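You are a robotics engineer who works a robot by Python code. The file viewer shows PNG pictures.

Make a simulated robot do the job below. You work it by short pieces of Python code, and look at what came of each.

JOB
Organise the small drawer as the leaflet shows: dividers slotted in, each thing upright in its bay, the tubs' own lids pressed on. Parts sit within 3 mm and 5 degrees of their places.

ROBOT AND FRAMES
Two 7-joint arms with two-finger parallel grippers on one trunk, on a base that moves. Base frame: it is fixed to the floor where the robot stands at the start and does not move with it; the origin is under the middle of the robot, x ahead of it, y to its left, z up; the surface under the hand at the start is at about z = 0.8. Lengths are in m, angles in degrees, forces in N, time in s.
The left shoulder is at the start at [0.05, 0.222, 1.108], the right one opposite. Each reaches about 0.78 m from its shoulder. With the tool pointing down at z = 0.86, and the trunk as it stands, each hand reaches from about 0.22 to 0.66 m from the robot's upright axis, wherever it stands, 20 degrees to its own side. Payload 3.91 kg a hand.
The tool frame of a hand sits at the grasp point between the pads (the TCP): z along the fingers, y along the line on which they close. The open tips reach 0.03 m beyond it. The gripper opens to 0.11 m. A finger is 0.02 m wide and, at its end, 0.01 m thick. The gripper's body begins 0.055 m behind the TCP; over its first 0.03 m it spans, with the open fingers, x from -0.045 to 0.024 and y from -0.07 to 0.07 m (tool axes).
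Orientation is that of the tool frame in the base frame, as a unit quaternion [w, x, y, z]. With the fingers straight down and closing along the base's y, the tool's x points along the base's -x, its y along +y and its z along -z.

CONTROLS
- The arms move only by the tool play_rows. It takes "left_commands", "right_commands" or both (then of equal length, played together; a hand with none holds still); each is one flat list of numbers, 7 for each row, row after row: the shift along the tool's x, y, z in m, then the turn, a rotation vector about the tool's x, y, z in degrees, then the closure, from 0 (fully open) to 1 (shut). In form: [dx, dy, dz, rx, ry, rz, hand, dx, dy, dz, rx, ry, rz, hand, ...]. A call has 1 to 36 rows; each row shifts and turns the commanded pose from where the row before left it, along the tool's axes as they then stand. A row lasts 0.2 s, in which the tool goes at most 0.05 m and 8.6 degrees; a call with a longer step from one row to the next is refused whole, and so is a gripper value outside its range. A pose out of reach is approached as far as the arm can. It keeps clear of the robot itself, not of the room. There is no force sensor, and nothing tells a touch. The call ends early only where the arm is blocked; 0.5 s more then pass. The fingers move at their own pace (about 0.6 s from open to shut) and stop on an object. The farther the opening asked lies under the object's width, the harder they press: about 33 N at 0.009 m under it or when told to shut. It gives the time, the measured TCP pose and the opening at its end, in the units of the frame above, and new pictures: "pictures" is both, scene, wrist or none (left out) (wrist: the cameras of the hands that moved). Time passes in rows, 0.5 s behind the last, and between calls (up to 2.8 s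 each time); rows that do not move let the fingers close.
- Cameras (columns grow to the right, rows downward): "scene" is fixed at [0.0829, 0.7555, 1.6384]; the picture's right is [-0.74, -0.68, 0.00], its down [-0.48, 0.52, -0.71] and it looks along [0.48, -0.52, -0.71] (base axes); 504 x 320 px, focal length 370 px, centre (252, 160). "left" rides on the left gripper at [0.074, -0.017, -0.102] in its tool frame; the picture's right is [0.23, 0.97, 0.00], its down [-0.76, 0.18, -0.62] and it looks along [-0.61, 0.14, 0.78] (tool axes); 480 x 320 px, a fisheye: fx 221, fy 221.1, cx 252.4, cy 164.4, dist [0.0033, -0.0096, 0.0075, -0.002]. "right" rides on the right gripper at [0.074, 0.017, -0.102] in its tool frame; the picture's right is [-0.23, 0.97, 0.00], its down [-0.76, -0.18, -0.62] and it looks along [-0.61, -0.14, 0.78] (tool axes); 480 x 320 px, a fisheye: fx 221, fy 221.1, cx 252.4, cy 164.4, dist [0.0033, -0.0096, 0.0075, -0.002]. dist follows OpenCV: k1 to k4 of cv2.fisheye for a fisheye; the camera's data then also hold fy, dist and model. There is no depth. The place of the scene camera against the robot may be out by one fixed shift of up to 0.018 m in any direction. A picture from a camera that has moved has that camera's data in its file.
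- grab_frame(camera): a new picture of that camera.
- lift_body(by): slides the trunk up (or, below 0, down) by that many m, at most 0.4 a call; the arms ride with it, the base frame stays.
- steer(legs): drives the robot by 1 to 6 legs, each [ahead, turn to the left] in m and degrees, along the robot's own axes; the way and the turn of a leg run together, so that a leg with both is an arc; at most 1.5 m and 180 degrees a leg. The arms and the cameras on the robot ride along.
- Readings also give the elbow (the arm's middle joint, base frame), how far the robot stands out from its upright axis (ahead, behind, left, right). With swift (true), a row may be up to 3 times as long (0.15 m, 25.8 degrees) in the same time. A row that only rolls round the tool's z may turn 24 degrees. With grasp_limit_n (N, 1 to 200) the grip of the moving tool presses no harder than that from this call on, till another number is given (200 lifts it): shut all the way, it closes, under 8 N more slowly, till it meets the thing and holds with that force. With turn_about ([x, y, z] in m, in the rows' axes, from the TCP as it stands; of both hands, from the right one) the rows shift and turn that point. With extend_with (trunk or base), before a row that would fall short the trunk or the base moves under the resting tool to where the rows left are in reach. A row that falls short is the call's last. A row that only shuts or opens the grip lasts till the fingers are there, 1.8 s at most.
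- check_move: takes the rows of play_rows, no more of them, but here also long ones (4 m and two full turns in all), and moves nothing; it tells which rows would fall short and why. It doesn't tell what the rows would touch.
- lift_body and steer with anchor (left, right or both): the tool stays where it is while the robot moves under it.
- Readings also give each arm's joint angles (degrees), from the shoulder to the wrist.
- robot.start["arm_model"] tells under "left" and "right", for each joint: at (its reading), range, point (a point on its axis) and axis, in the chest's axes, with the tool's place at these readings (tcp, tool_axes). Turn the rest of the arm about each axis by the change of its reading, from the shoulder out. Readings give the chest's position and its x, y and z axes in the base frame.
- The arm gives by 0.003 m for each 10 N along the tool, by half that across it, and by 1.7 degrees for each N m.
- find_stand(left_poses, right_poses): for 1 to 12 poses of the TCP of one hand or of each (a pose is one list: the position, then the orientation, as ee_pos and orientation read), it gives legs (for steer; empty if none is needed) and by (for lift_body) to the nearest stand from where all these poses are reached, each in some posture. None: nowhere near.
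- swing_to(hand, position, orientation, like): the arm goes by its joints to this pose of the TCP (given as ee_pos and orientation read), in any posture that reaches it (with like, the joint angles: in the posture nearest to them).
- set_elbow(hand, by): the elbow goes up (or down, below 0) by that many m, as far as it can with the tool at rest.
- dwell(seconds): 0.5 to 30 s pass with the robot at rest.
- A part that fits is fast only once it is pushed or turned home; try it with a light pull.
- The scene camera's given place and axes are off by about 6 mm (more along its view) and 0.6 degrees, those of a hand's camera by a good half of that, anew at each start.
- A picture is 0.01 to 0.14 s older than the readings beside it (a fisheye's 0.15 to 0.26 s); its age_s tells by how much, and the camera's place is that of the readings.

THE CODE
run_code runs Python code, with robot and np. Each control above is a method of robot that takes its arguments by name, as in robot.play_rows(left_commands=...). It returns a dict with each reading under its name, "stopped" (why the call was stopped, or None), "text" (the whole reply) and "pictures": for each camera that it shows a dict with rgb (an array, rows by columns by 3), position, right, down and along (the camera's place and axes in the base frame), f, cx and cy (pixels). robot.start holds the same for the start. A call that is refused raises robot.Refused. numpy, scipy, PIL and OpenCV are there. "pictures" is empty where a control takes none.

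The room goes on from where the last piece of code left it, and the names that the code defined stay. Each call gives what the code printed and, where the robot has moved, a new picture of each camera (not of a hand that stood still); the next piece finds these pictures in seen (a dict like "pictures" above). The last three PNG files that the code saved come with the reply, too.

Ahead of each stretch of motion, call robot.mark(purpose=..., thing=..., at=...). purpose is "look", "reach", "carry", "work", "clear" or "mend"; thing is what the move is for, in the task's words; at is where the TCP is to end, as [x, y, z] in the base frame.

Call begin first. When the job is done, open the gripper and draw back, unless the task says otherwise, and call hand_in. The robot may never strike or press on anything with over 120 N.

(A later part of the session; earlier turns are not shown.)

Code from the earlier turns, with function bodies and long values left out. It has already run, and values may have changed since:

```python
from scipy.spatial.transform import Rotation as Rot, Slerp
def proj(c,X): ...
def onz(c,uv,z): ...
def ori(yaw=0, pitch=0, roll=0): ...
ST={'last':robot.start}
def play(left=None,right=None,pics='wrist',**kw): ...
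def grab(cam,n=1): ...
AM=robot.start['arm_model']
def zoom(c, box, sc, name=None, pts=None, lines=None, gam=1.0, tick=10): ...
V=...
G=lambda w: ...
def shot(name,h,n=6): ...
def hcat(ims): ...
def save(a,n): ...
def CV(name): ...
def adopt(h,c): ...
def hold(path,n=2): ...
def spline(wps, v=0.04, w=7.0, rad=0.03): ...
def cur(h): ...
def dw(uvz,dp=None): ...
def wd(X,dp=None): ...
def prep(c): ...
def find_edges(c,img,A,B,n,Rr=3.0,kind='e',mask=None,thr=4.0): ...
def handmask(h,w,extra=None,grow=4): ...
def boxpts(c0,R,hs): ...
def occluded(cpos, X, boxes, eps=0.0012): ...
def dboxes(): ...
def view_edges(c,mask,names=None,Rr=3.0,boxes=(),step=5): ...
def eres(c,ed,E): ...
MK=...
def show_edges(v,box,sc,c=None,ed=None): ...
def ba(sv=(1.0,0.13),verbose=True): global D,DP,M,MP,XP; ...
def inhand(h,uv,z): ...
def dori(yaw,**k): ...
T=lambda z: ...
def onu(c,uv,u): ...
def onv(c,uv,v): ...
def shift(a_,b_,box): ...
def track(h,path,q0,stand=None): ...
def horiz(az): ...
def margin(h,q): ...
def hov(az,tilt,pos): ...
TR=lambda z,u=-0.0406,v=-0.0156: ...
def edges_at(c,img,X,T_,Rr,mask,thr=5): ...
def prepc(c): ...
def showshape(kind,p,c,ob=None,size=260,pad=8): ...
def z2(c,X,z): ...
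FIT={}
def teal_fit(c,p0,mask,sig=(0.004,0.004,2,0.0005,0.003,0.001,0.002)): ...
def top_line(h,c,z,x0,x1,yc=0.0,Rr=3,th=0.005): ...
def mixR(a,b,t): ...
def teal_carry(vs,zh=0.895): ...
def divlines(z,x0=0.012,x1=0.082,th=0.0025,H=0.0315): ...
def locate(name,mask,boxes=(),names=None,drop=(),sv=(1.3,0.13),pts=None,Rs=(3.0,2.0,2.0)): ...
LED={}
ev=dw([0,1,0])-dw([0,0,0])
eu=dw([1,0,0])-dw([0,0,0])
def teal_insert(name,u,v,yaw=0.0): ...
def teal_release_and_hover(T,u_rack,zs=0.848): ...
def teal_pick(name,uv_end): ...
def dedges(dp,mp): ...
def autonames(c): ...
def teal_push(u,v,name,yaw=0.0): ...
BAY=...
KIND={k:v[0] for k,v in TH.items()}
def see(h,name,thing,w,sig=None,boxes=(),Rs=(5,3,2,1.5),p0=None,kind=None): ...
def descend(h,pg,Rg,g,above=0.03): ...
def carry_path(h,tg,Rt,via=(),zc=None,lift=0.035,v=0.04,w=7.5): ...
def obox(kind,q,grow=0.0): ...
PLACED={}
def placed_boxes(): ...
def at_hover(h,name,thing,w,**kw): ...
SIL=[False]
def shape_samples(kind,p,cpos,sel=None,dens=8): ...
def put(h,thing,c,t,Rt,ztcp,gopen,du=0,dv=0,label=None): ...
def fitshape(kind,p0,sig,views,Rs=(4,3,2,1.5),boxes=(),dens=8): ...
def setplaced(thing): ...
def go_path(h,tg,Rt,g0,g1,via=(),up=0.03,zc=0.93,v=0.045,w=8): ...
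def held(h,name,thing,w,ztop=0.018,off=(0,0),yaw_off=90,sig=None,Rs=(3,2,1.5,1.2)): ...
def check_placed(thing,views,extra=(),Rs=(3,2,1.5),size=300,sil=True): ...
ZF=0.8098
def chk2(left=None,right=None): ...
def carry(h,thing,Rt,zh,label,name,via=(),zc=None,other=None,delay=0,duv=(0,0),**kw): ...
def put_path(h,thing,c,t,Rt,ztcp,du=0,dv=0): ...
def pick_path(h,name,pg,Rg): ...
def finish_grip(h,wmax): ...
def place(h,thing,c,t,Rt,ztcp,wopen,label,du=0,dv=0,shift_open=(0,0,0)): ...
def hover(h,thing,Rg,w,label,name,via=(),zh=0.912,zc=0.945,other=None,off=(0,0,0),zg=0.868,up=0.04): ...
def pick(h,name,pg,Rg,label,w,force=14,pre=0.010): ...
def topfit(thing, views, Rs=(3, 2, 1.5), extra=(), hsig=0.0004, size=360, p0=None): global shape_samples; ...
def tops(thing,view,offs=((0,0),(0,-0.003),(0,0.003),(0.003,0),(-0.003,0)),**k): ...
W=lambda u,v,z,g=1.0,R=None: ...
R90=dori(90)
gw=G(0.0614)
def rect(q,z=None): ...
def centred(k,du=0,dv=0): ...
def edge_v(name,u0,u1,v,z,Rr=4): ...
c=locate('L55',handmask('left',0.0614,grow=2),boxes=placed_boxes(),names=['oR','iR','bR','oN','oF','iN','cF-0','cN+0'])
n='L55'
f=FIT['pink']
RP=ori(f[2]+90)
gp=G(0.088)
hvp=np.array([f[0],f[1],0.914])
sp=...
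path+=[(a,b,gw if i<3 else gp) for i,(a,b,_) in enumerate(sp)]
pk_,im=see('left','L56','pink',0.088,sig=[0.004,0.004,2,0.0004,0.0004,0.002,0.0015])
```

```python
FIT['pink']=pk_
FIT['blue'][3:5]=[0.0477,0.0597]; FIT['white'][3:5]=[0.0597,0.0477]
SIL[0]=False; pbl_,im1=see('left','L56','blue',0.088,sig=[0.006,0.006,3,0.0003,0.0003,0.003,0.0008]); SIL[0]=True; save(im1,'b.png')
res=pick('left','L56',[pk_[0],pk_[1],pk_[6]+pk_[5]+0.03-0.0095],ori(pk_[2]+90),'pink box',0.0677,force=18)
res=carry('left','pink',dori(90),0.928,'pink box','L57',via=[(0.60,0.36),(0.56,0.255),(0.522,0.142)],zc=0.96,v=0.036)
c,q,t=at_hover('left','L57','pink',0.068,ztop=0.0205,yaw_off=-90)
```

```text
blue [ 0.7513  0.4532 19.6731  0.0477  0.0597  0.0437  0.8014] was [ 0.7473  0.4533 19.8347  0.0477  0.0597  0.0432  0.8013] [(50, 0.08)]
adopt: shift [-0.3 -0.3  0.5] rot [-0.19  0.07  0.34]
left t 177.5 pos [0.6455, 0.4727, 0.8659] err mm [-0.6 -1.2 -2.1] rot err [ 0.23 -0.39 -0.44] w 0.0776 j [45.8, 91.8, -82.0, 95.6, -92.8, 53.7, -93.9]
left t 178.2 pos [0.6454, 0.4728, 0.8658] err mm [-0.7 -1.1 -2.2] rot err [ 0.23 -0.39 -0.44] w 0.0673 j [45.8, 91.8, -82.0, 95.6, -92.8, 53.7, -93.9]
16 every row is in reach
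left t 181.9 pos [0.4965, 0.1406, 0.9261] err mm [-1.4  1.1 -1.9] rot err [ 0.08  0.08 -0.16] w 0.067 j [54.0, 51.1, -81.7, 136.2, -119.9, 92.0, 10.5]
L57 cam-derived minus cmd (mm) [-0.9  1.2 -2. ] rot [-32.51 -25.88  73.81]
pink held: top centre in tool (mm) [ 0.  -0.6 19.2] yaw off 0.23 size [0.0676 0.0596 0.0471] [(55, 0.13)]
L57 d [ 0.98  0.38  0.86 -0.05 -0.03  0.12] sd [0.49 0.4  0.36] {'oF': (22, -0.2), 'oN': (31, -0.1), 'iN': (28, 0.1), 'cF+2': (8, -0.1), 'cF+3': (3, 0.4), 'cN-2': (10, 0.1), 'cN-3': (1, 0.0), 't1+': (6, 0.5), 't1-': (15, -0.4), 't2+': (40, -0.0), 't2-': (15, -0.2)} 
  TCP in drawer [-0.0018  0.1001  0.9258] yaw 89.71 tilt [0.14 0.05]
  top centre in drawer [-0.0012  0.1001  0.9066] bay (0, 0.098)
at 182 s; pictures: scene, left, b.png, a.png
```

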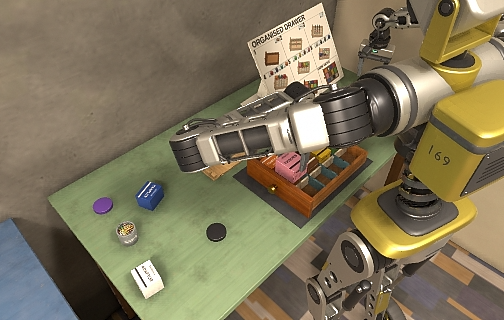

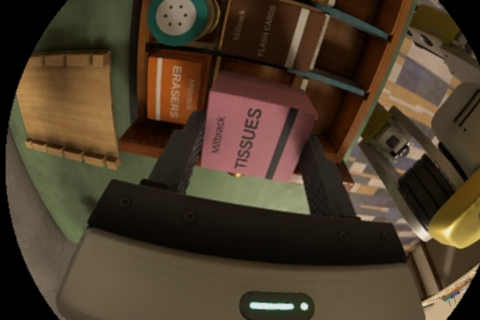

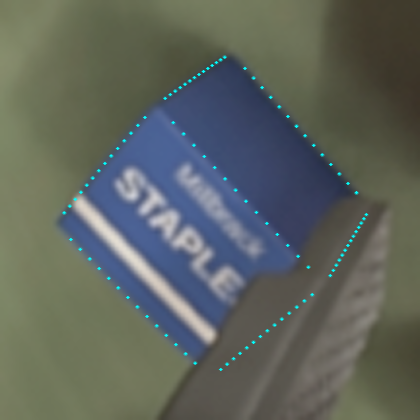

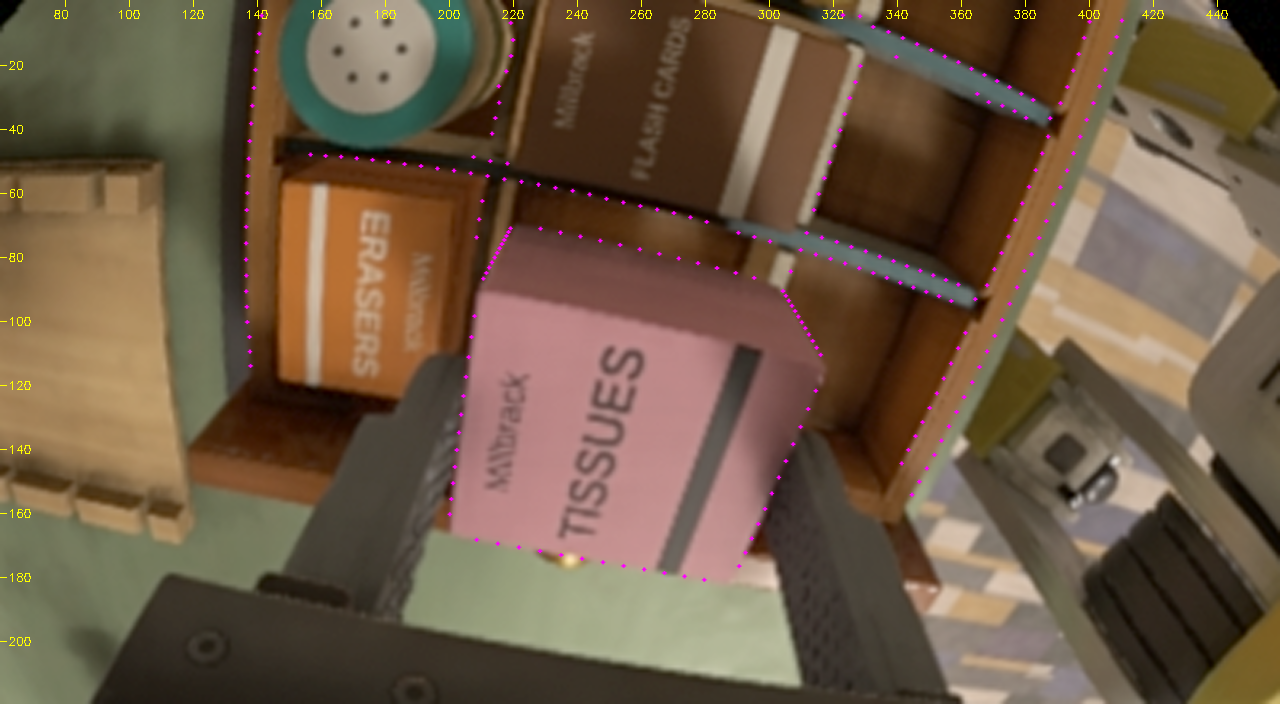

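```python
hb=[obox('box',q,0.002)]
im1=tops('orange',['L57'],extra=hb)[1]; im2=tops('brown',['L57'],extra=hb)[1]; im3=tops('teal',['L57'],extra=hb)[1]; save(hcat([im1,im2,im3]),'b.png')
def lean_path(h,thing,c,t,Rt,hh,toward,half,ang=5,press=0.0007,du=0,dv=0):
    # toward: unit vector (world) to which the top leans; half: half size along it
    adopt(h,c); p,R,g=cur(h); B=dw([BAY[thing][0]+du,BAY[thing][1]+dv,ZF]); E=B+toward*half
    Rr=Rot.from_rotvec(np.cross([0,0,1],toward)*np.radians(ang)); p0=B+[0,0,hh]-Rt.apply(t); pf=E+Rr.apply(p0-E)-[0,0,press]; Rf=Rr*Rt
    H=p[2]-pf[2]; zs=[H-0.003]+list(np.linspace(H-0.011,0.004,max(2,int(np.ceil((H-0.015)/0.012))+1)))+[0]
    out=[]
    for i,z in enumerate(zs):
        k=min(1,(i+1)/3); Rk=Rot.from_rotvec(Rr.as_rotvec()*k); pk=E+Rk.apply(p0-E); pk[2]=pf[2]+z; out.append((pk,Rk*Rt,g))
    return out
pl=lean_path('left','pink',c,t,dori(90-0.2),0.047,-eu,0.0338)
print([wd(a).round(4).tolist() for a,_,_ in pl]); print(chk2(left=pl))
```

```text
orange ['L57'] off bay (mm) [0.3 0.7] +- [0.2 0.3] yaw -0.0 top 0.8541 [(36, 0.11)]
brown ['L57'] off bay (mm) [-2.3  1.9] +- [0.3 0.2] yaw 0.5 top 0.8619 [(30, 0.09)]
teal ['L57'] off bay (mm) [0.2 2. ] +- [0.2 0.3]  top 0.8649 [(31, 0.18)]
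adopt: shift [-1.7  2.1 -2.2] rot [ 0.14  0.05 -0.29]
[[-0.0025, 0.098, 0.9228], [-0.0045, 0.098, 0.9148], [-0.0065, 0.098, 0.9038], [-0.0065, 0.098, 0.8929], [-0.0065, 0.098, 0.8819], [-0.0065, 0.098, 0.8779]]
every row is in reach
at 182 s; pictures: scene, b.png
```

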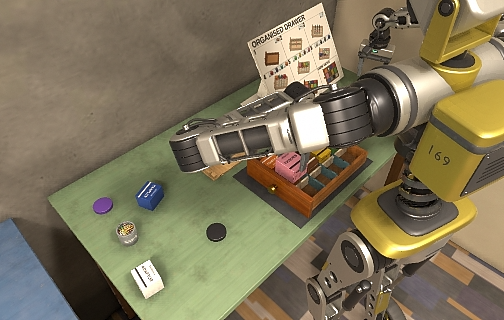

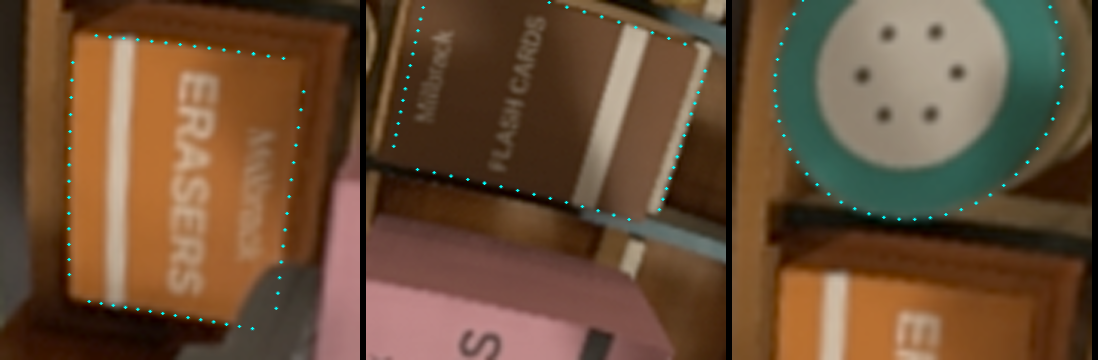

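```python
robot.mark(purpose='carry',thing='pink box',at=list(pl[-1][0]))
r_=play(left=pl,pics=None); e=r_['left_ee_pos'][2]-pl[-1][0][2]
if e>0.005 or r_['stopped']: raise Exception('held up')
pf,Rf,_=pl[-1]; go=G(0.0718)
robot.mark(purpose='clear',thing='pink box',at=list(pf+[0,0,0.05]))
r_=play(left=[(pf,Rf,go)],pics=None)
f=FIT['white']; RW=ori(f[2]+90); hvw=np.array([f[0],f[1],0.912]); gq=G(0.08)
p1=[(pf+[0,0,0.006]+0.0018*eu,Rf,go),(pf+[0,0,0.02]+0.004*eu,mixR(Rf,dori(90),0.5),go)]
sp=spline([p1[-1],(dw([0.012,0.105,0.925]),dori(89),go),(np.array([0.555,0.24,0.935]),ori(85),go),(np.array([0.575,0.40,0.935]),ori(82),go),(hvw+[0.002,-0.018,0.01],RW,go),(hvw,RW,go)],v=0.045,w=8)
pw=p1+[(a,b,go if i<2 else gq) for i,(a,b,_) in enumerate(sp)]
msg=chk2(left=pw+[(hvw-[0,0,0.046],RW,gq)]); print(len(pw),msg); setplaced('pink')
if 'every row' in msg:
    robot.mark(purpose='reach',thing='white box',at=[f[0],f[1],0.866])
    r_=play(left=hold(pw),pics=None); shot('L58','left')
    SIL[0]=False; pw_,im=see('left','L58','white',0.08,sig=[0.005,0.005,2,0.0004,0.0004,0.003,0.0015]); SIL[0]=True
    S=grab('scene',4); save(hcat([im,zoom(S,(235,120,385,230),4,gam=0.8)]),'a.png')
```

```text
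left t 183.4 pos [0.4923, 0.1361, 0.8808] err mm [ 0.8 -3.7  2.9] rot err [ 0.01 -0.11 -0.04] w 0.067 j [48.5, 49.0, -87.7, 133.6, -134.7, 88.8, 12.8]
left t 184.0 pos [0.4929, 0.1373, 0.8769] err mm [ 1.4 -2.5 -1. ] rot err [-0.07 -0.02 -0.05] w 0.0721 j [48.3, 48.9, -87.9, 133.3, -134.9, 88.5, 12.7]
15 every row is in reach
left t 187.6 pos [0.5461, 0.6122, 0.9126] err mm [-0.6 -1.   0.6] rot err [-0.19 -0.31  0.39] w 0.08 j [53.3, 114.0, -98.2, 94.0, -74.2, 47.6, -107.1]
L58 cam-derived minus cmd (mm) [-1.4 -0.7  1. ] rot [-32.19 -25.78  73.33]
white [ 0.5477  0.6095 -9.8993  0.0596  0.0477  0.0447  0.8008] was [  0.5467   0.6132 -10.2028   0.0597   0.0477   0.0451   0.8013] [(82, 0.13)]
at 188 s; pictures: scene, left, a.png
```

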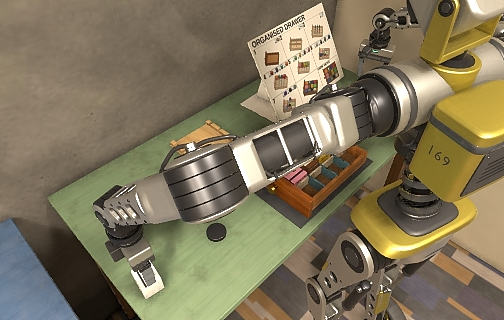

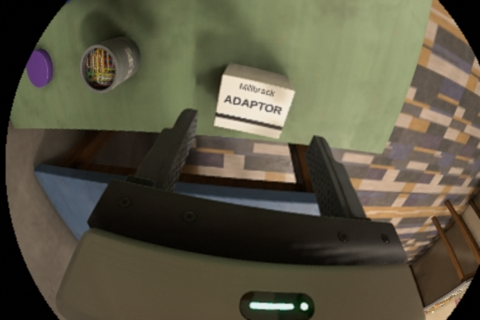

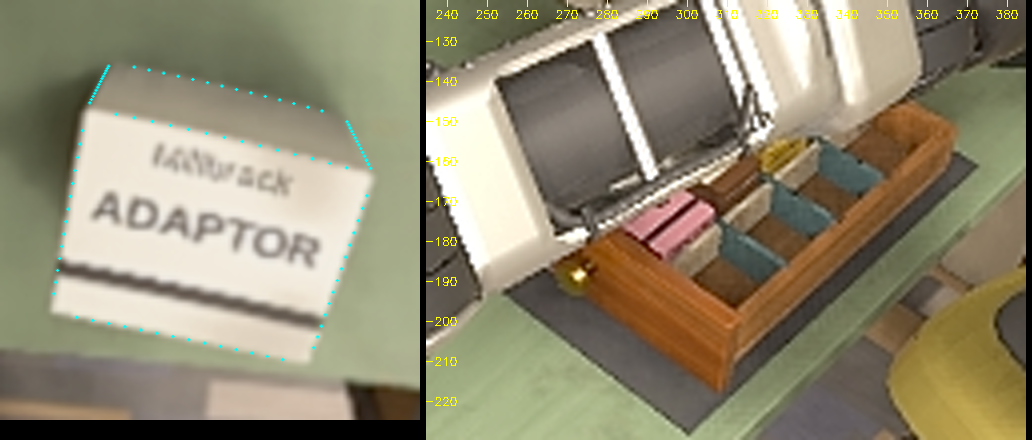

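```python
FIT['white']=pw_
shot('R42','right')
p0=FIT['black'].copy(); p0[2:4]=[0.0233,0.046]
pbk,im=see('right','R42','black',0.07,p0=p0,Rs=(2,1.5,1.2),sig=[0.004,0.004,0.0002,0.0005,0.0015])
p0=FIT['grey'].copy(); p0[2:4]=[0.0233,0.046]
pgr,im2=see('left','L58','grey',0.08,p0=p0,Rs=(4,3,2,1.2),sig=[0.005,0.005,0.0002,0.0005,0.0005])
ppl,im3=see('left','L58','purple lid',0.08,Rs=(4,3,2,1.2),sig=[0.006,0.006,0.0005,0.001,0.0005])
save(hcat([im,im2,im3]),'a.png')
for yw in(45,-45,-135):
    Rt=dori(yw); tg=dw([*BAY['black'],0.926]); p,R,g=cur('right')
    pth=spline([(p,R,g),(np.array([0.50,-0.2,0.955]),mixR(R,Rt,0.55),g),(tg+[0,0,0.02],Rt,g),(tg-[0,0,0.048],Rt,g)],v=0.045,w=8)
    print(yw,len(pth),chk2(right=pth),track('right',pth,ST['last']['right_joint angles']))
```

```text
R42 cam-derived minus cmd (mm) [ 0.1 -0.4 -0.6] rot [-27.7  -34.78  98.75]
black [ 0.5634 -0.4077  0.0232  0.0458  0.8003] was [ 0.5644 -0.4072  0.0217  0.0455  0.8013] [(44, 0.51)]
grey [0.6869 0.5691 0.0231 0.0448 0.8009] was [0.6861 0.5711 0.0223 0.0442 0.8013] [(77, 0.48)]
purple lid [0.8303 0.5585 0.0258 0.01   0.8013] was [0.833  0.5598 0.0258 0.0101 0.8013] [(35, 0.03)]
45 18 every row is in reach (array([  79.,    6., -116.,  115., -112.,   71., -127.]), np.float64(0.0))
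-45 13 every row is in reach (array([  77.,    7., -114.,  115., -114.,   73.,  -38.]), np.float64(0.0))
-135 13 every row is in reach (array([  75.,    8., -112.,  115., -115.,   76.,   50.]), np.float64(0.0))
at 188 s; pictures: scene, a.png
```

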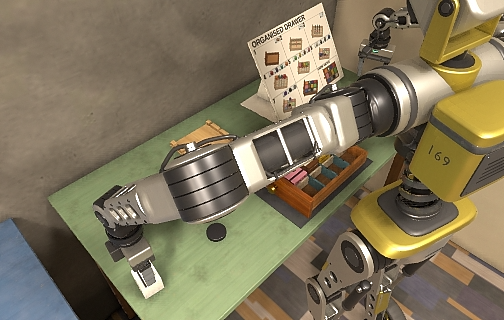

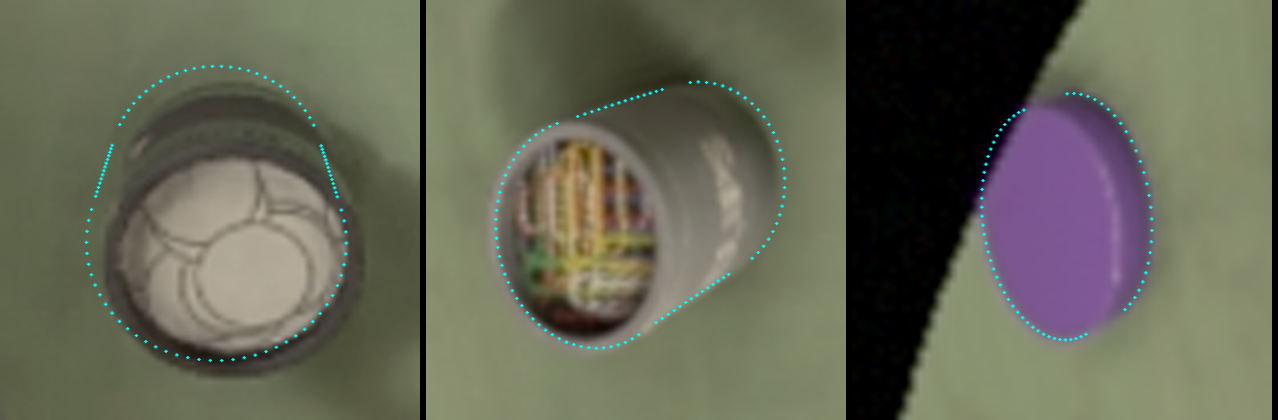

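```python
def seem(h,name,thing,w,p0,sig,Rs=(2,1.5,1.2),step=0.0025,n=1,boxes=(),kind=None):
    c=CV(name); kind=kind or KIND[thing]; out=[]; mk=handmask(h,w,grow=2)
    for dx in range(-n,n+1):
        for dy in range(-n,n+1):
            p1=np.array(p0,float); p1[:2]+=[dx*step,dy*step]
            p,sd,ob,q=fitshape(kind,p1,sig,[(c,mk)],Rs=Rs,boxes=boxes,dens=12)
            if q[0]: out.append((q[0][1]*30/(q[0][0]+1),p,q))
    out.sort(key=lambda o:o[0])
    for o in out[:3]: print(thing,round(o[0],3),o[1].round(4),o[2])
    return out[0][1],showshape(kind,out[0][1],c,size=420,pad=14)
p0=FIT['black'].copy(); p0[2:4]=[0.0233,0.046]
pbk,im=seem('right','R42','black',0.07,p0,[0.004,0.004,0.0002,0.0005,0.0015])
p0=pgr.copy(); p0[2:4]=[0.0233,0.046]
pgr,im2=seem('left','L58','grey',0.08,p0,[0.005,0.005,0.0002,0.0005,0.0005])
save(hcat([im,im2]),'a.png')
```

```text
black 0.08 [ 0.5668 -0.411   0.0233  0.046   0.8012] [(82, 0.22)]
black 0.087 [ 0.5668 -0.4111  0.0233  0.046   0.8011] [(82, 0.24)]
black 0.101 [ 0.5664 -0.4113  0.0231  0.0461  0.8006] [(82, 0.28)]
grey 0.065 [0.6886 0.5697 0.0234 0.0457 0.8009] [(78, 0.17)]
grey 0.065 [0.6886 0.5697 0.0234 0.0457 0.8009] [(78, 0.17)]
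grey 0.116 [0.6852 0.5686 0.0232 0.0459 0.8008] [(61, 0.24)]
at 188 s; pictures: a.png
```

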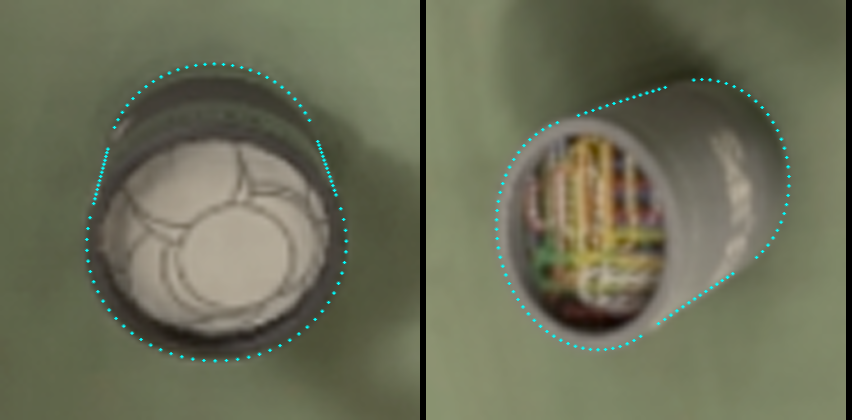

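```python
FIT['black']=pbk; FIT['grey']=pgr; FIT['purple lid']=ppl; FIT['blue']=pbl_
pgw=np.array([pw_[0],pw_[1],pw_[6]+pw_[5]+0.03-0.009]); RW=ori(pw_[2]+90); pgb=np.array([pbk[0],pbk[1],pbk[3]+pbk[4]+0.03-0.008]); RB=ori(-72)
pl=pick_path('left','L58',pgw,RW); pr=pick_path('right','R42',pgb,RB)
pl=[(a,b,G(0.07) if i>=len(pl)-3 else g_) for i,(a,b,g_) in enumerate(pl)]; pr=[(a,b,G(0.057) if i>=len(pr)-3 else g_) for i,(a,b,g_) in enumerate(pr)]
msg=chk2(pl,pr); print(msg,len(pl),len(pr))
if 'every row' not in msg: raise Exception()
robot.mark(purpose='reach',thing='white box and black tub',at=list(pgw))
play(left=pl,right=pr,pics=None); r_=play(left=[(pgw,RW,1.0)],right=[(pgb,RB,1.0)],pics=None,grasp_limit_n=16)
finish_grip('left',0.0609); finish_grip('right',0.0478)
r_=ST['last']; print(r_['left_width'],r_['right_width'])
if abs(r_['left_width']-0.0595)>0.003: raise Exception('width')
res=carry('left','white',dori(0),0.926,'white box','L59',via=[(0.575,0.43),(0.565,0.25),(0.515,0.10),(0.445,-0.015)],zc=0.96,v=0.042)
c,q,t=at_hover('left','L59','white',0.06,ztop=0.0205,yaw_off=-90)
```

```text
adopt: shift [-1.2 -0.9  0.8] rot [-0.14 -0.32  0.26]
adopt: shift [ 0.4 -1.1 -0.1] rot [-0.37 -0.1   0.07]
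every row is in reach 5 5
left t 189.0 pos [0.5473, 0.6092, 0.8654] err mm [-0.4 -0.3 -1.1] rot err [0.25 0.06 0.08] w 0.0701 j [51.7, 107.1, -103.8, 89.8, -73.9, 40.4, -105.9]
right t 189.0 pos [0.5666, -0.4118, 0.8705] err mm [-0.2 -0.8  1.3] rot err [ 0.32  0.05 -0.18] w 0.0567 j [78.4, 43.5, -105.7, 64.2, -86.9, 65.0, -106.8]
left t 190.1 pos [0.5479, 0.6087, 0.8653] err mm [ 0.2 -0.8 -1.2] rot err [0.25 0.06 0.08] w 0.0595 j [54.2, 107.5, -105.3, 90.0, -74.9, 41.2, -105.6]
right t 190.1 pos [0.5667, -0.4117, 0.8706] err mm [-0.1 -0.7  1.4] rot err [ 0.35 -0.11 -0.02] w 0.0469 j [78.4, 43.5, -105.7, 64.3, -87.0, 64.9, -106.8]
0.0595 0.0469
22 every row is in reach
left t 195.2 pos [0.4182, -0.055, 0.925] err mm [-0.6 -1.5 -1. ] rot err [-0.23  0.12 -0.14] w 0.0595 j [62.5, 5.8, -91.4, 110.9, -117.1, 95.5, -58.1]
L59 cam-derived minus cmd (mm) [ 0.3 -1.  -0.5] rot [-32.24 -25.87  73.87]
white held: top centre in tool (mm) [-0.6 -0.7 20.3] yaw off -0.04 size [0.0594 0.0489 0.0449] [(53, 0.17)]
L59 d [ 1.7  -1.84  0.94  0.06  0.04 -0.1 ] sd [0.53 0.55 0.55] {'oR': (7, 0.1), 'bN': (43, 0.1), 'iN': (44, 0.1), 'cN+2': (6, -0.4), 'cN+3': (5, -0.6), 't0+': (2, -0.2), 't1+': (7, 0.3), 't1-': (7, -0.4), 't2+': (9, 0.4), 't2-': (8, -0.3)} 
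  TCP in drawer [-0.0725 -0.0981  0.9234] yaw -0.16 tilt [-0.22  0.13]
  top centre in drawer [-0.0719 -0.0989  0.9031] bay (-0.0714, -0.098)
at 195 s; pictures: scene, right, left, a.png
```

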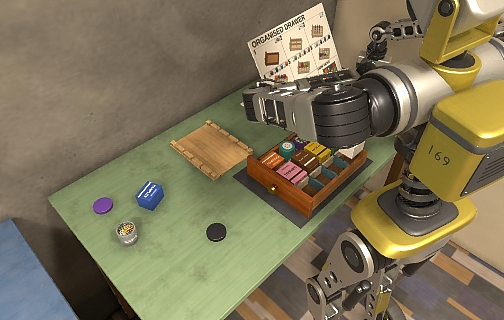

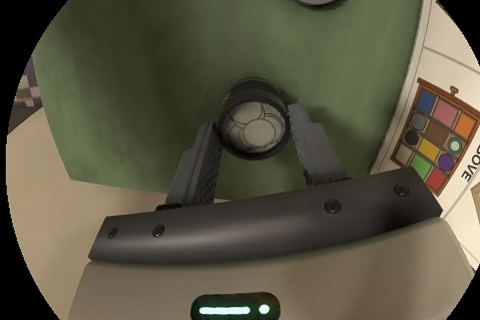

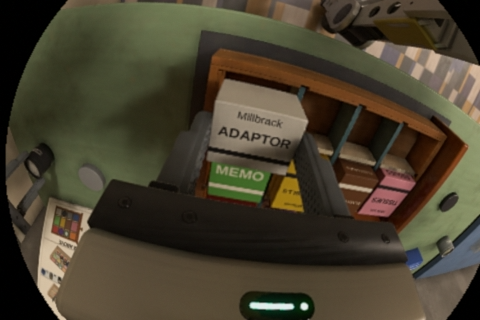

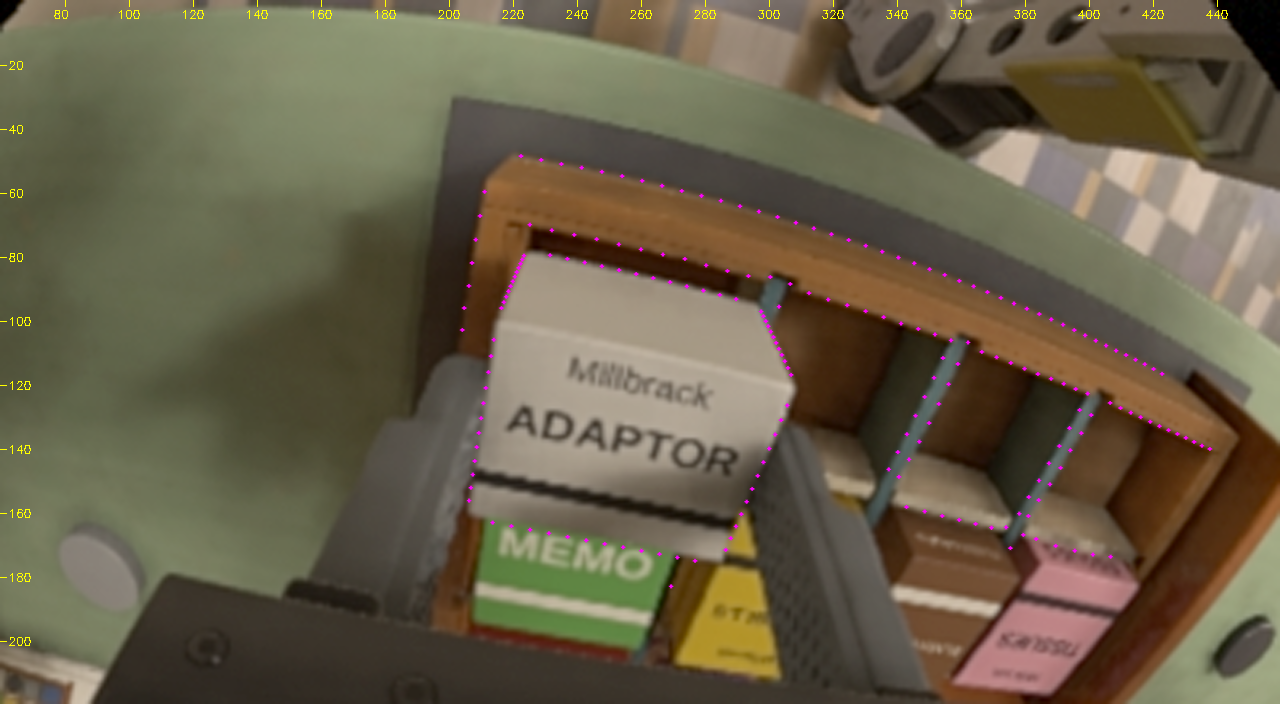

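```python
hb=[obox('box',q,0.002)]
ims=[tops(k,['L59'],extra=hb)[1] for k in('pink','brown')]; save(hcat(ims),'b.png')
t2=t.copy(); t2[0]=-0.0002
pl=lean_path('left','white',c,t2,dori(0),0.0447,ev,0.0298,ang=3.5)
print([wd(a).round(4).tolist() for a,_,_ in pl]); print(chk2(left=pl))
```

```text
pink ['L59'] off bay (mm) [-4.4 -0. ] +- [0.5 0.7] yaw -0.1 top 0.8570 [(34, 0.38)]
brown ['L59'] off bay (mm) [0.8 3.6] +- [0.5 0.8] yaw 0.2 top 0.8619 [(18, 0.09)]
adopt: shift [-1.1 -0.1 -2.6] rot [-0.22  0.13 -0.16]
[[-0.0716, -0.096, 0.9204], [-0.0716, -0.0946, 0.9124], [-0.0716, -0.0933, 0.9015], [-0.0716, -0.0933, 0.8906], [-0.0716, -0.0933, 0.8798], [-0.0716, -0.0933, 0.8758]]
every row is in reach
at 195 s; pictures: scene, b.png
```

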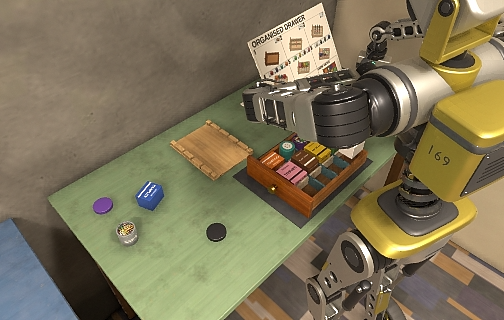

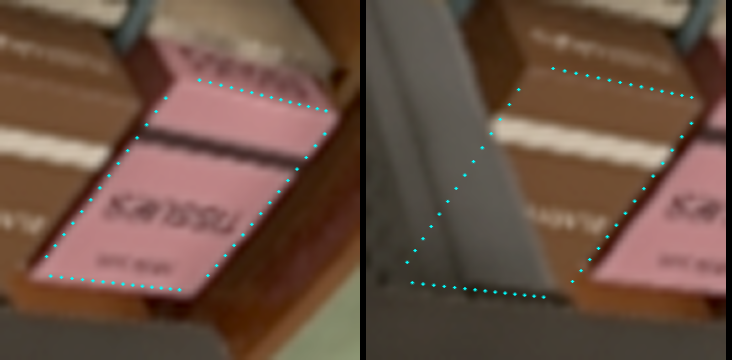

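```python
c_=CV('L59')
L=[rect(centred('pink')),rect(centred('brown')),rect(centred('green')),rect(centred('yellow'))]
a1=zoom(c_,(320,125,440,230),5.2,gam=0.7,lines=L); a2=zoom(c_,(320,125,440,230),5.2,gam=0.7)
save(hcat([a1,a2]),'a.png')
S=grab('scene',8); V['S60']=('scene',S)
try:
    cs=CV('S60'); save(hcat([zoom(cs,(255,135,345,200),7,gam=0.8,lines=L+[rect(centred('orange'))]),zoom(cs,(255,135,345,200),7,gam=0.8)]),'b.png')
except Exception as e: print(e)
print(proj(c_,[dw([-0.0338,0.098,0.857]),dw([-0.0348,0.098,0.857]),dw([-0.0338,0.097,0.857]),dw([-0.0338,0.098,0.856])]))
```

```text
[[399.9326 181.2889]
 [400.3643 180.7047]
 [399.4318 181.1741]
 [399.5915 180.7515]]
at 195 s; pictures: a.png, b.png
```

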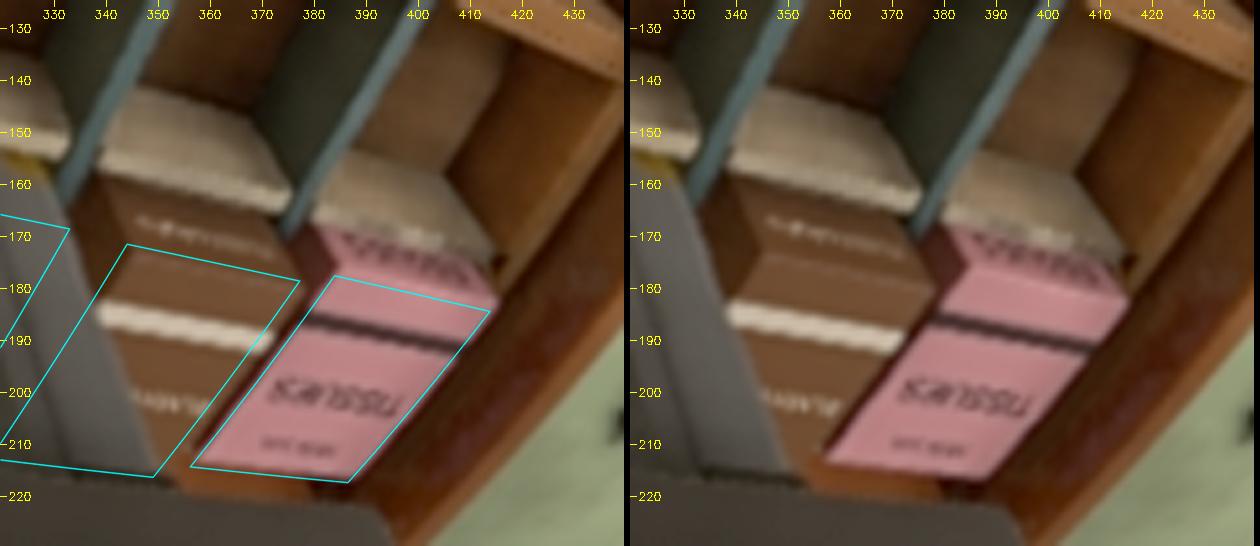

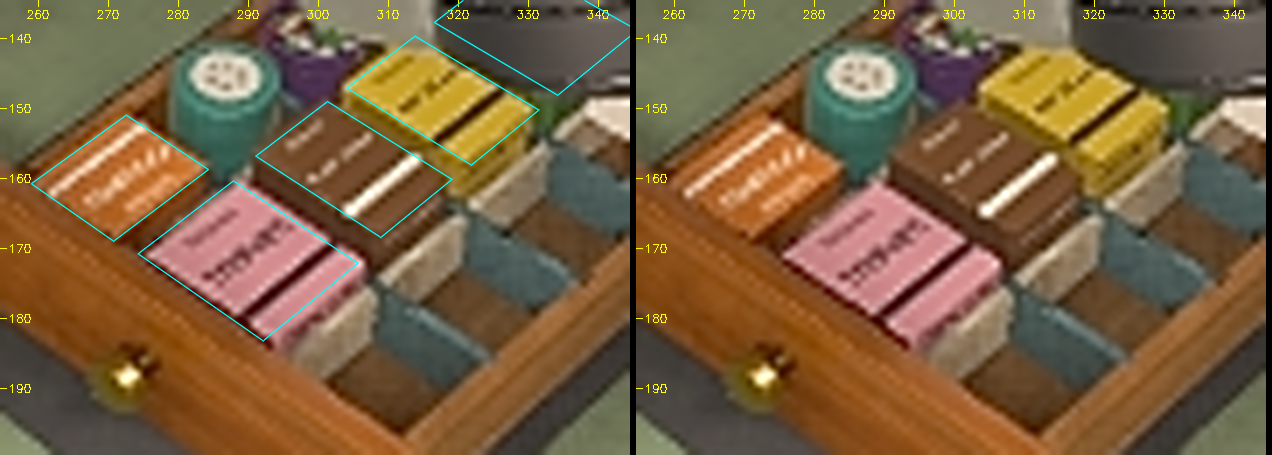

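```python
res=place('left','white',c,t2,dori(0),0.8768,0.067,'white box')
p,R,g=cur('left'); g2=G(0.022)
p1=[(p+[0,0,0.008],R,g),(p+[0,0,0.02],R,g)]
sp=spline([p1[-1],W(-0.066,-0.07,0.902,g),W(-0.056,0.06,0.893,g),W(-0.054,0.093,0.884,g),W(-0.054,0.096,0.876,g)],v=0.04)
pp=p1+[(a,b,g if i<1 else g2) for i,(a,b,_) in enumerate(sp)]
print([wd(a).round(3).tolist() for a,_,_ in pp])
ex=[W(-0.044,0.096,0.876,g2),W(-0.046,0.096,0.894,g2),W(-0.02,0.09,0.905,g2),W(0.01,0.10,0.92,g2),W(0.04,0.13,0.93,g2)]
msg=chk2(left=pp+ex); print(len(pp),msg)
```

```text
adopt: shift [0. 0. 0.] rot [0. 0. 0.]
left t 196.8 pos [0.419, -0.0536, 0.8778] err mm [ 0.3 -0.8  1. ] rot err [-0.01 -0.34 -0.02] w 0.0595 j [59.3, 6.1, -96.4, 106.5, -122.1, 90.3, -60.0]
left t 197.4 pos [0.4189, -0.0523, 0.8791] err mm [0.2 0.5 2.3] rot err [ 0.46 -0.01 -0.14] w 0.0675 j [59.3, 6.0, -96.2, 106.4, -121.6, 90.5, -60.2]
[[-0.072, -0.097, 0.885], [-0.072, -0.097, 0.897], [-0.068, -0.079, 0.9], [-0.064, -0.046, 0.9], [-0.062, -0.013, 0.898], [-0.059, 0.021, 0.896], [-0.056, 0.054, 0.893], [-0.054, 0.087, 0.886], [-0.054, 0.096, 0.876]]
9 every row is in reach
at 197 s; pictures: scene, left
```

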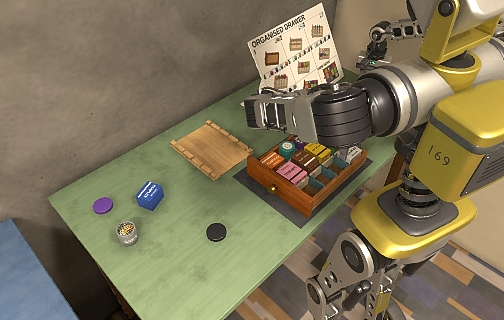

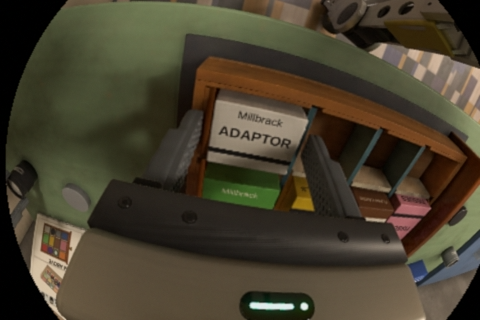

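```python
shot('L60','left'); c=locate('L60',handmask('left',0.0675),boxes=placed_boxes(),names=autonames(CV('L60')))
imw=tops('white',['L60'])[1]
robot.mark(purpose='mend',thing='pink box',at=list(W(-0.044,0.096,0.876)[0]))
r_=play(left=hold(pp),pics=None); shot('L61','left')
PLACED['pink']=centred('pink',-0.0035,0)
c=locate('L61',handmask('left',0.022,grow=3),boxes=placed_boxes(),names=autonames(CV('L61')))
L=[rect(centred(k)) for k in('pink','brown','yellow','white')]
save(zoom(c,(40,20,440,240),3.2,gam=0.7,lines=L,pts=np.vstack([o[:,1:3] for o in LED['L61'].values()]),tick=20),'a.png'); save(imw,'b.png')
```

```text
L60 cam-derived minus cmd (mm) [-0.3  0.1  1.4] rot [-32.89 -25.56  73.91]
L60 d [-0.25 -1.3   1.19  0.13 -0.04 -0.12] sd [0.41 0.49 0.45] {'oR': (4, 0.1), 'bN': (49, 0.0), 'iN': (48, 0.4), 'cN+2': (5, -0.6), 'cN+3': (5, -0.8), 't0+': (6, 0.1), 't1+': (7, 0.4), 't1-': (6, -0.4), 't2+': (8, 0.3), 't2-': (9, -0.4)} 
  TCP in drawer [-0.0721 -0.097   0.8765] yaw -0.08 tilt [0.32 0.  ]
white ['L60'] off bay (mm) [0.2 0.8] +- [0.3 0.2] yaw -0.1 top 0.8547 [(32, 0.13)]
left t 199.8 pos [0.4426, 0.1401, 0.8805] err mm [-1.3  0.4  4.5] rot err [ 0.23 -0.   -0.14] w 0.022 j [59.2, 46.0, -103.5, 137.5, -130.9, 83.5, -65.6]
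L61 cam-derived minus cmd (mm) [-0.3 -1.6  2.8] rot [-32.65 -25.62  73.86]
L61 d [ 2.39 -0.98 -0.3   0.02 -0.09  0.02] sd [0.43 0.42 0.5 ] {'oR': (2, 0.7), 'bN': (49, 0.1), 'iN': (51, 0.3), 'cN+0': (2, 0.0), 'cN+1': (8, -0.3), 'cN+2': (11, -0.6), 't0+': (9, 0.8), 't0-': (11, -0.2), 't1+': (10, 0.5), 't1-': (13, -0.3), 't2-': (11, -0.6)} 
  TCP in drawer [-0.0556  0.0965  0.8785] yaw -0.21 tilt [0.17 0.01]
at 200 s; pictures: scene, left, a.png, b.png
```

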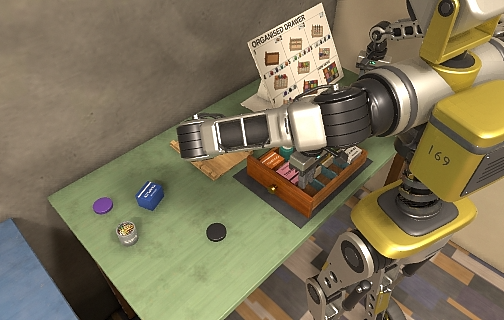

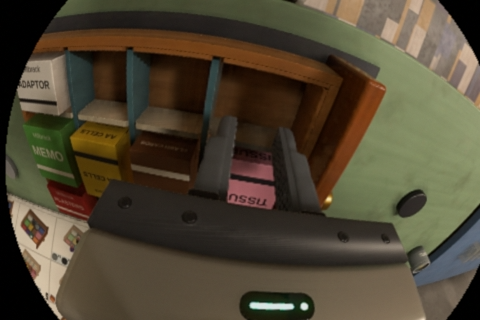

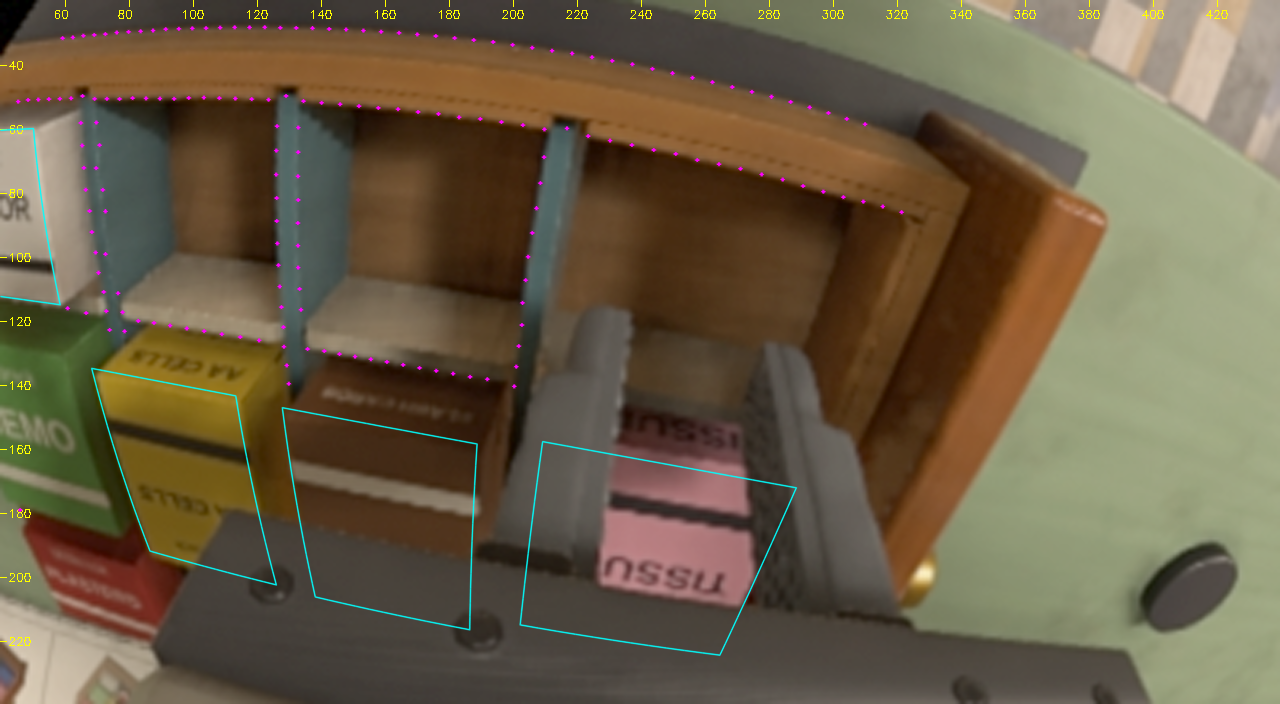

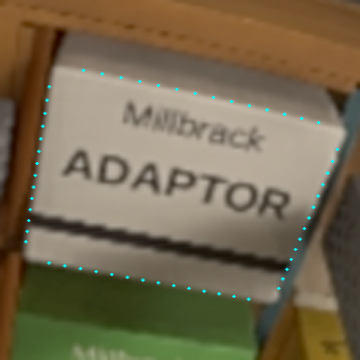

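```python
def edge_u(name,v0,v1,u,z,Rr=4):
    c=CV(name); vs=np.linspace(v0,v1,10); X=np.array([dw([u,v,z]) for v in vs]); T_=np.tile(ev,(10,1))
    idx,o=edges_at(c,prepc(c),X,T_,Rr,MK[name]); Q=np.array([wd(x) for x in onz(c,o[:,:2],z)]); return len(idx),(Q[:,0]*1000).round(1)
print('pink',edge_u('L61',0.088,0.11,-0.037,0.8568,2.5))
ims=[tops(k,['L61'])[1] for k in('brown','yellow','green')]; save(hcat(ims),'b.png')
robot.mark(purpose='mend',thing='pink box',at=list(W(-0.0422,0.0965,0.875)[0]))
r_=play(left=hold([W(-0.047,0.0965,0.875,g2),W(-0.044,0.0965,0.875,g2),W(-0.0422,0.0965,0.875,g2)],1),pics=None); shot('L62','left')
PLACED['pink']=centred('pink',0,0)
c=locate('L62',handmask('left',0.022,grow=3),boxes=placed_boxes(),names=autonames(CV('L62')))
print('pink',edge_u('L62',0.088,0.11,-0.0345,0.8568,2.5))
save(zoom(c,(40,20,440,240),3.2,gam=0.7,lines=L,pts=np.vstack([o[:,1:3] for o in LED['L62'].values()]),tick=20),'a.png')
```

```text
pink (5, array([-36.9, -36.5, -36.9, -36.8, -37. ]))
brown ['L61'] off bay (mm) [3.  0.1] +- [3.  0.7] yaw -0.3 top 0.8618 [(5, 0.03)]
yellow ['L61'] off bay (mm) [2.9 0.4] +- [0.5 0.4] yaw -1.0 top 0.8608 [(30, 0.07)]
green ['L61'] off bay (mm) [-1.7  2.6] +- [0.4 0.6] yaw -0.2 top 0.8602 [(48, 0.19)]
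left t 200.7 pos [0.4552, 0.1397, 0.8789] err mm [-0.5 -0.   3.9] rot err [ 0.23 -0.   -0.14] w 0.022 j [60.0, 47.0, -102.8, 136.0, -129.4, 82.3, -67.9]
L62 cam-derived minus cmd (mm) [-0.2  0.   2.7] rot [-32.58 -25.62  73.8 ]
L62 d [ 1.07 -1.59 -0.94  0.03 -0.17  0.03] sd [0.4  0.38 0.44] {'oR': (1, 0.9), 'bN': (48, -0.0), 'iN': (50, -0.0), 'cN+0': (7, 1.6), 'cN+1': (8, -0.4), 'cN+2': (11, -0.4), 'cN+3': (4, -0.2), 't0+': (11, 0.4), 't0-': (12, -0.1), 't1+': (11, 0.5), 't1-': (13, -0.3), 't2+': (10, 0.2), 't2-': (14, -0.6)} 
  TCP in drawer [-0.0444  0.097   0.8774] yaw -0.22 tilt [0.05 0.04]
pink (2, array([-32.9, -32.8]))
at 201 s; pictures: scene, left, b.png, a.png
```

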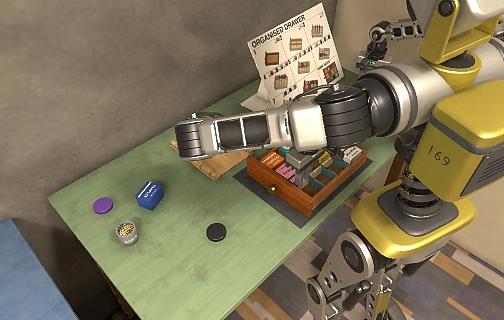

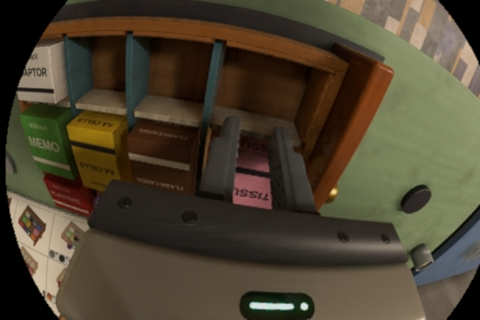

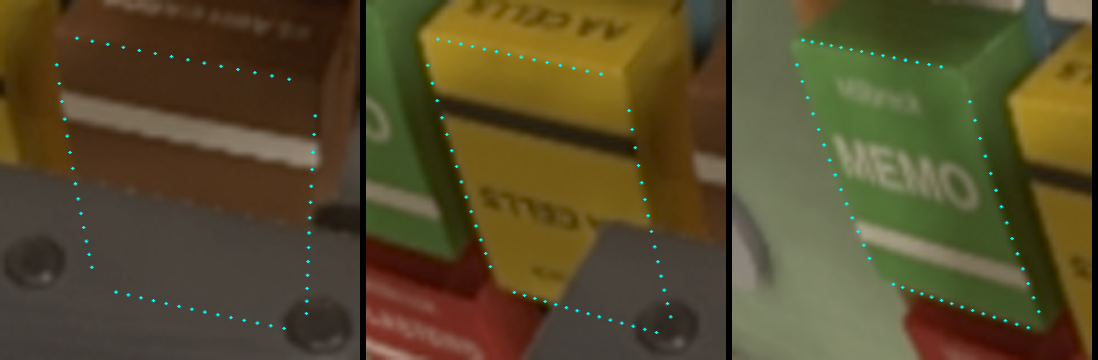

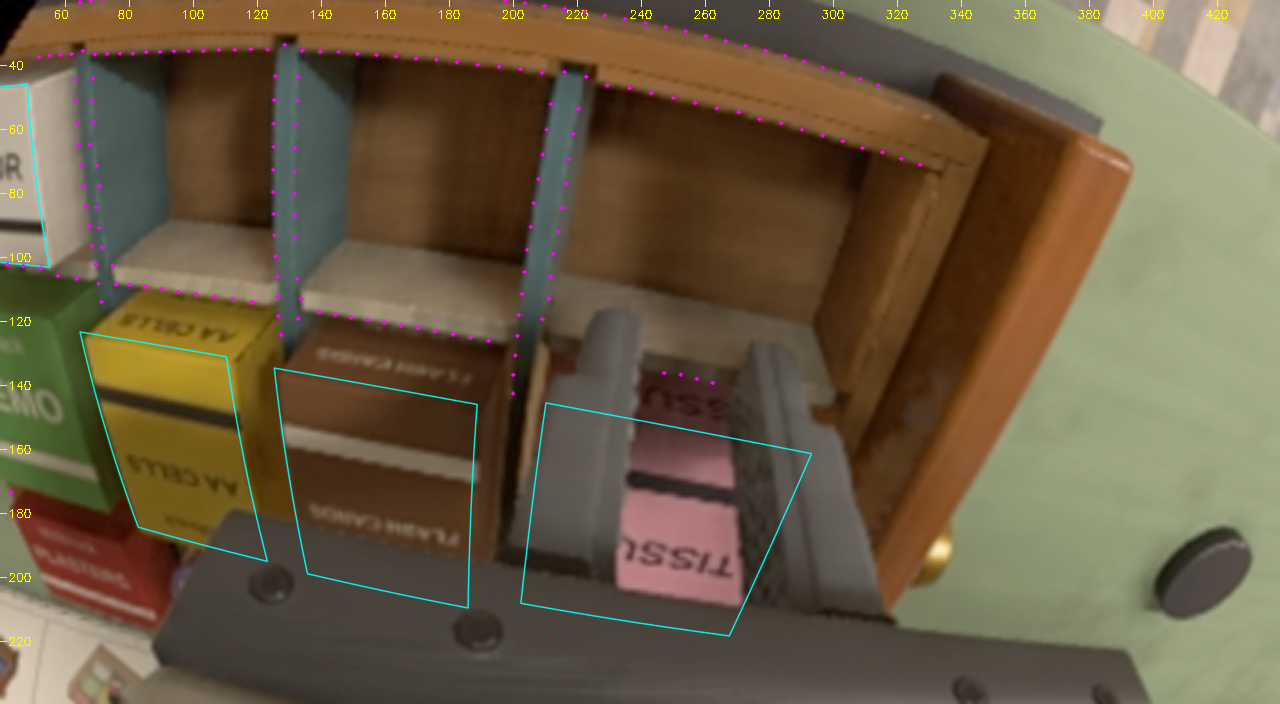

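```python
def P7(p,R):
    q=R.as_quat(); return [float(x) for x in p]+[float(q[3]),float(q[0]),float(q[1]),float(q[2])]
LP=[(dw([-0.0714,0.098,0.935]),dori(0)),(dw([-0.0714,0.098,0.878]),dori(0)),(dw([-0.04,0.15,0.955]),dori(0)),(np.array([0.6886,0.5697,0.869]),ori(45)),(dw([-0.0714,0.0305,0.93]),dori(45)),
    (np.array([0.8303,0.5585,0.833]),ori(45)),(np.array([0.8303,0.5585,0.89]),ori(45)),(dw([0.0714,-0.0305,0.885]),dori(45)),(np.array([0.533,0.4033,0.833]),ori(45)),(dw([-0.0714,-0.0305,0.885]),dori(45)),(dw([-0.0714,-0.0305,0.92]),dori(45))]
RPo=[(np.array([0.598,-0.303,0.833]),ori(-45)),(dw([-0.0714,0.0305,0.885]),dori(-45)),(dw([-0.0714,0.0305,0.92]),dori(-45))]
r_=robot.find_stand(left_poses=[P7(*a) for a in LP],right_poses=[P7(*a) for a in RPo]); print(r_['text'])
r_=robot.find_stand(left_poses=[P7(*a) for a in LP]); print(r_['text'])
print([ (j['range']) for j in robot.start['arm_model']['left']['joints']] if 'joints' in robot.start['arm_model']['left'] else AM['left'])
```

```text
legs: None
by: None
legs: [[0.0, -63.4], [-0.1677, 0.0], [0.0, 63.4]]
by: -0.2
{'at': [102.49, 44.63, -67.02, 123.7, -63.59, 110.29, -94.19], 'range': [[-66.0, 170.0], [-23.0, 147.0], [-147.0, 147.0], [2.0, 144.0], [-164.0, 164.0], [-115.0, 115.0], [-172.0, 172.0]], 'point': [[0.05, 0.1578, 0.0], [0.05, 0.2222, 0.0], [0.112, 0.285, 0.0137], [0.2677, 0.4182, 0.0562], [0.2918, 0.3365, 0.0967], [0.3054, 0.1534, 0.1648], [0.3054, 0.1533, 0.1098]], 'axis': [[0.0, -1.0, 0.0], [-0.2164, 0.0, 0.9763], [-0.6948, -0.7025, -0.154], [0.467, -0.2779, -0.8395], [-0.0695, 0.9349, -0.3481], [0.9972, 0.0742, 0.0003], [-0.0004, 0.0015, 1.0]], 'slides': [False, False, False, False, False, False, False], 'tcp': [0.3054, 0.1531, -0.0252], 'tool_axes': [[-1.0, -0.0012, -0.0004], [-0.0012, 1.0, -0.0015],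 [0.0004, -0.0015, -1.0]]}
at 201 s; pictures: scene
```

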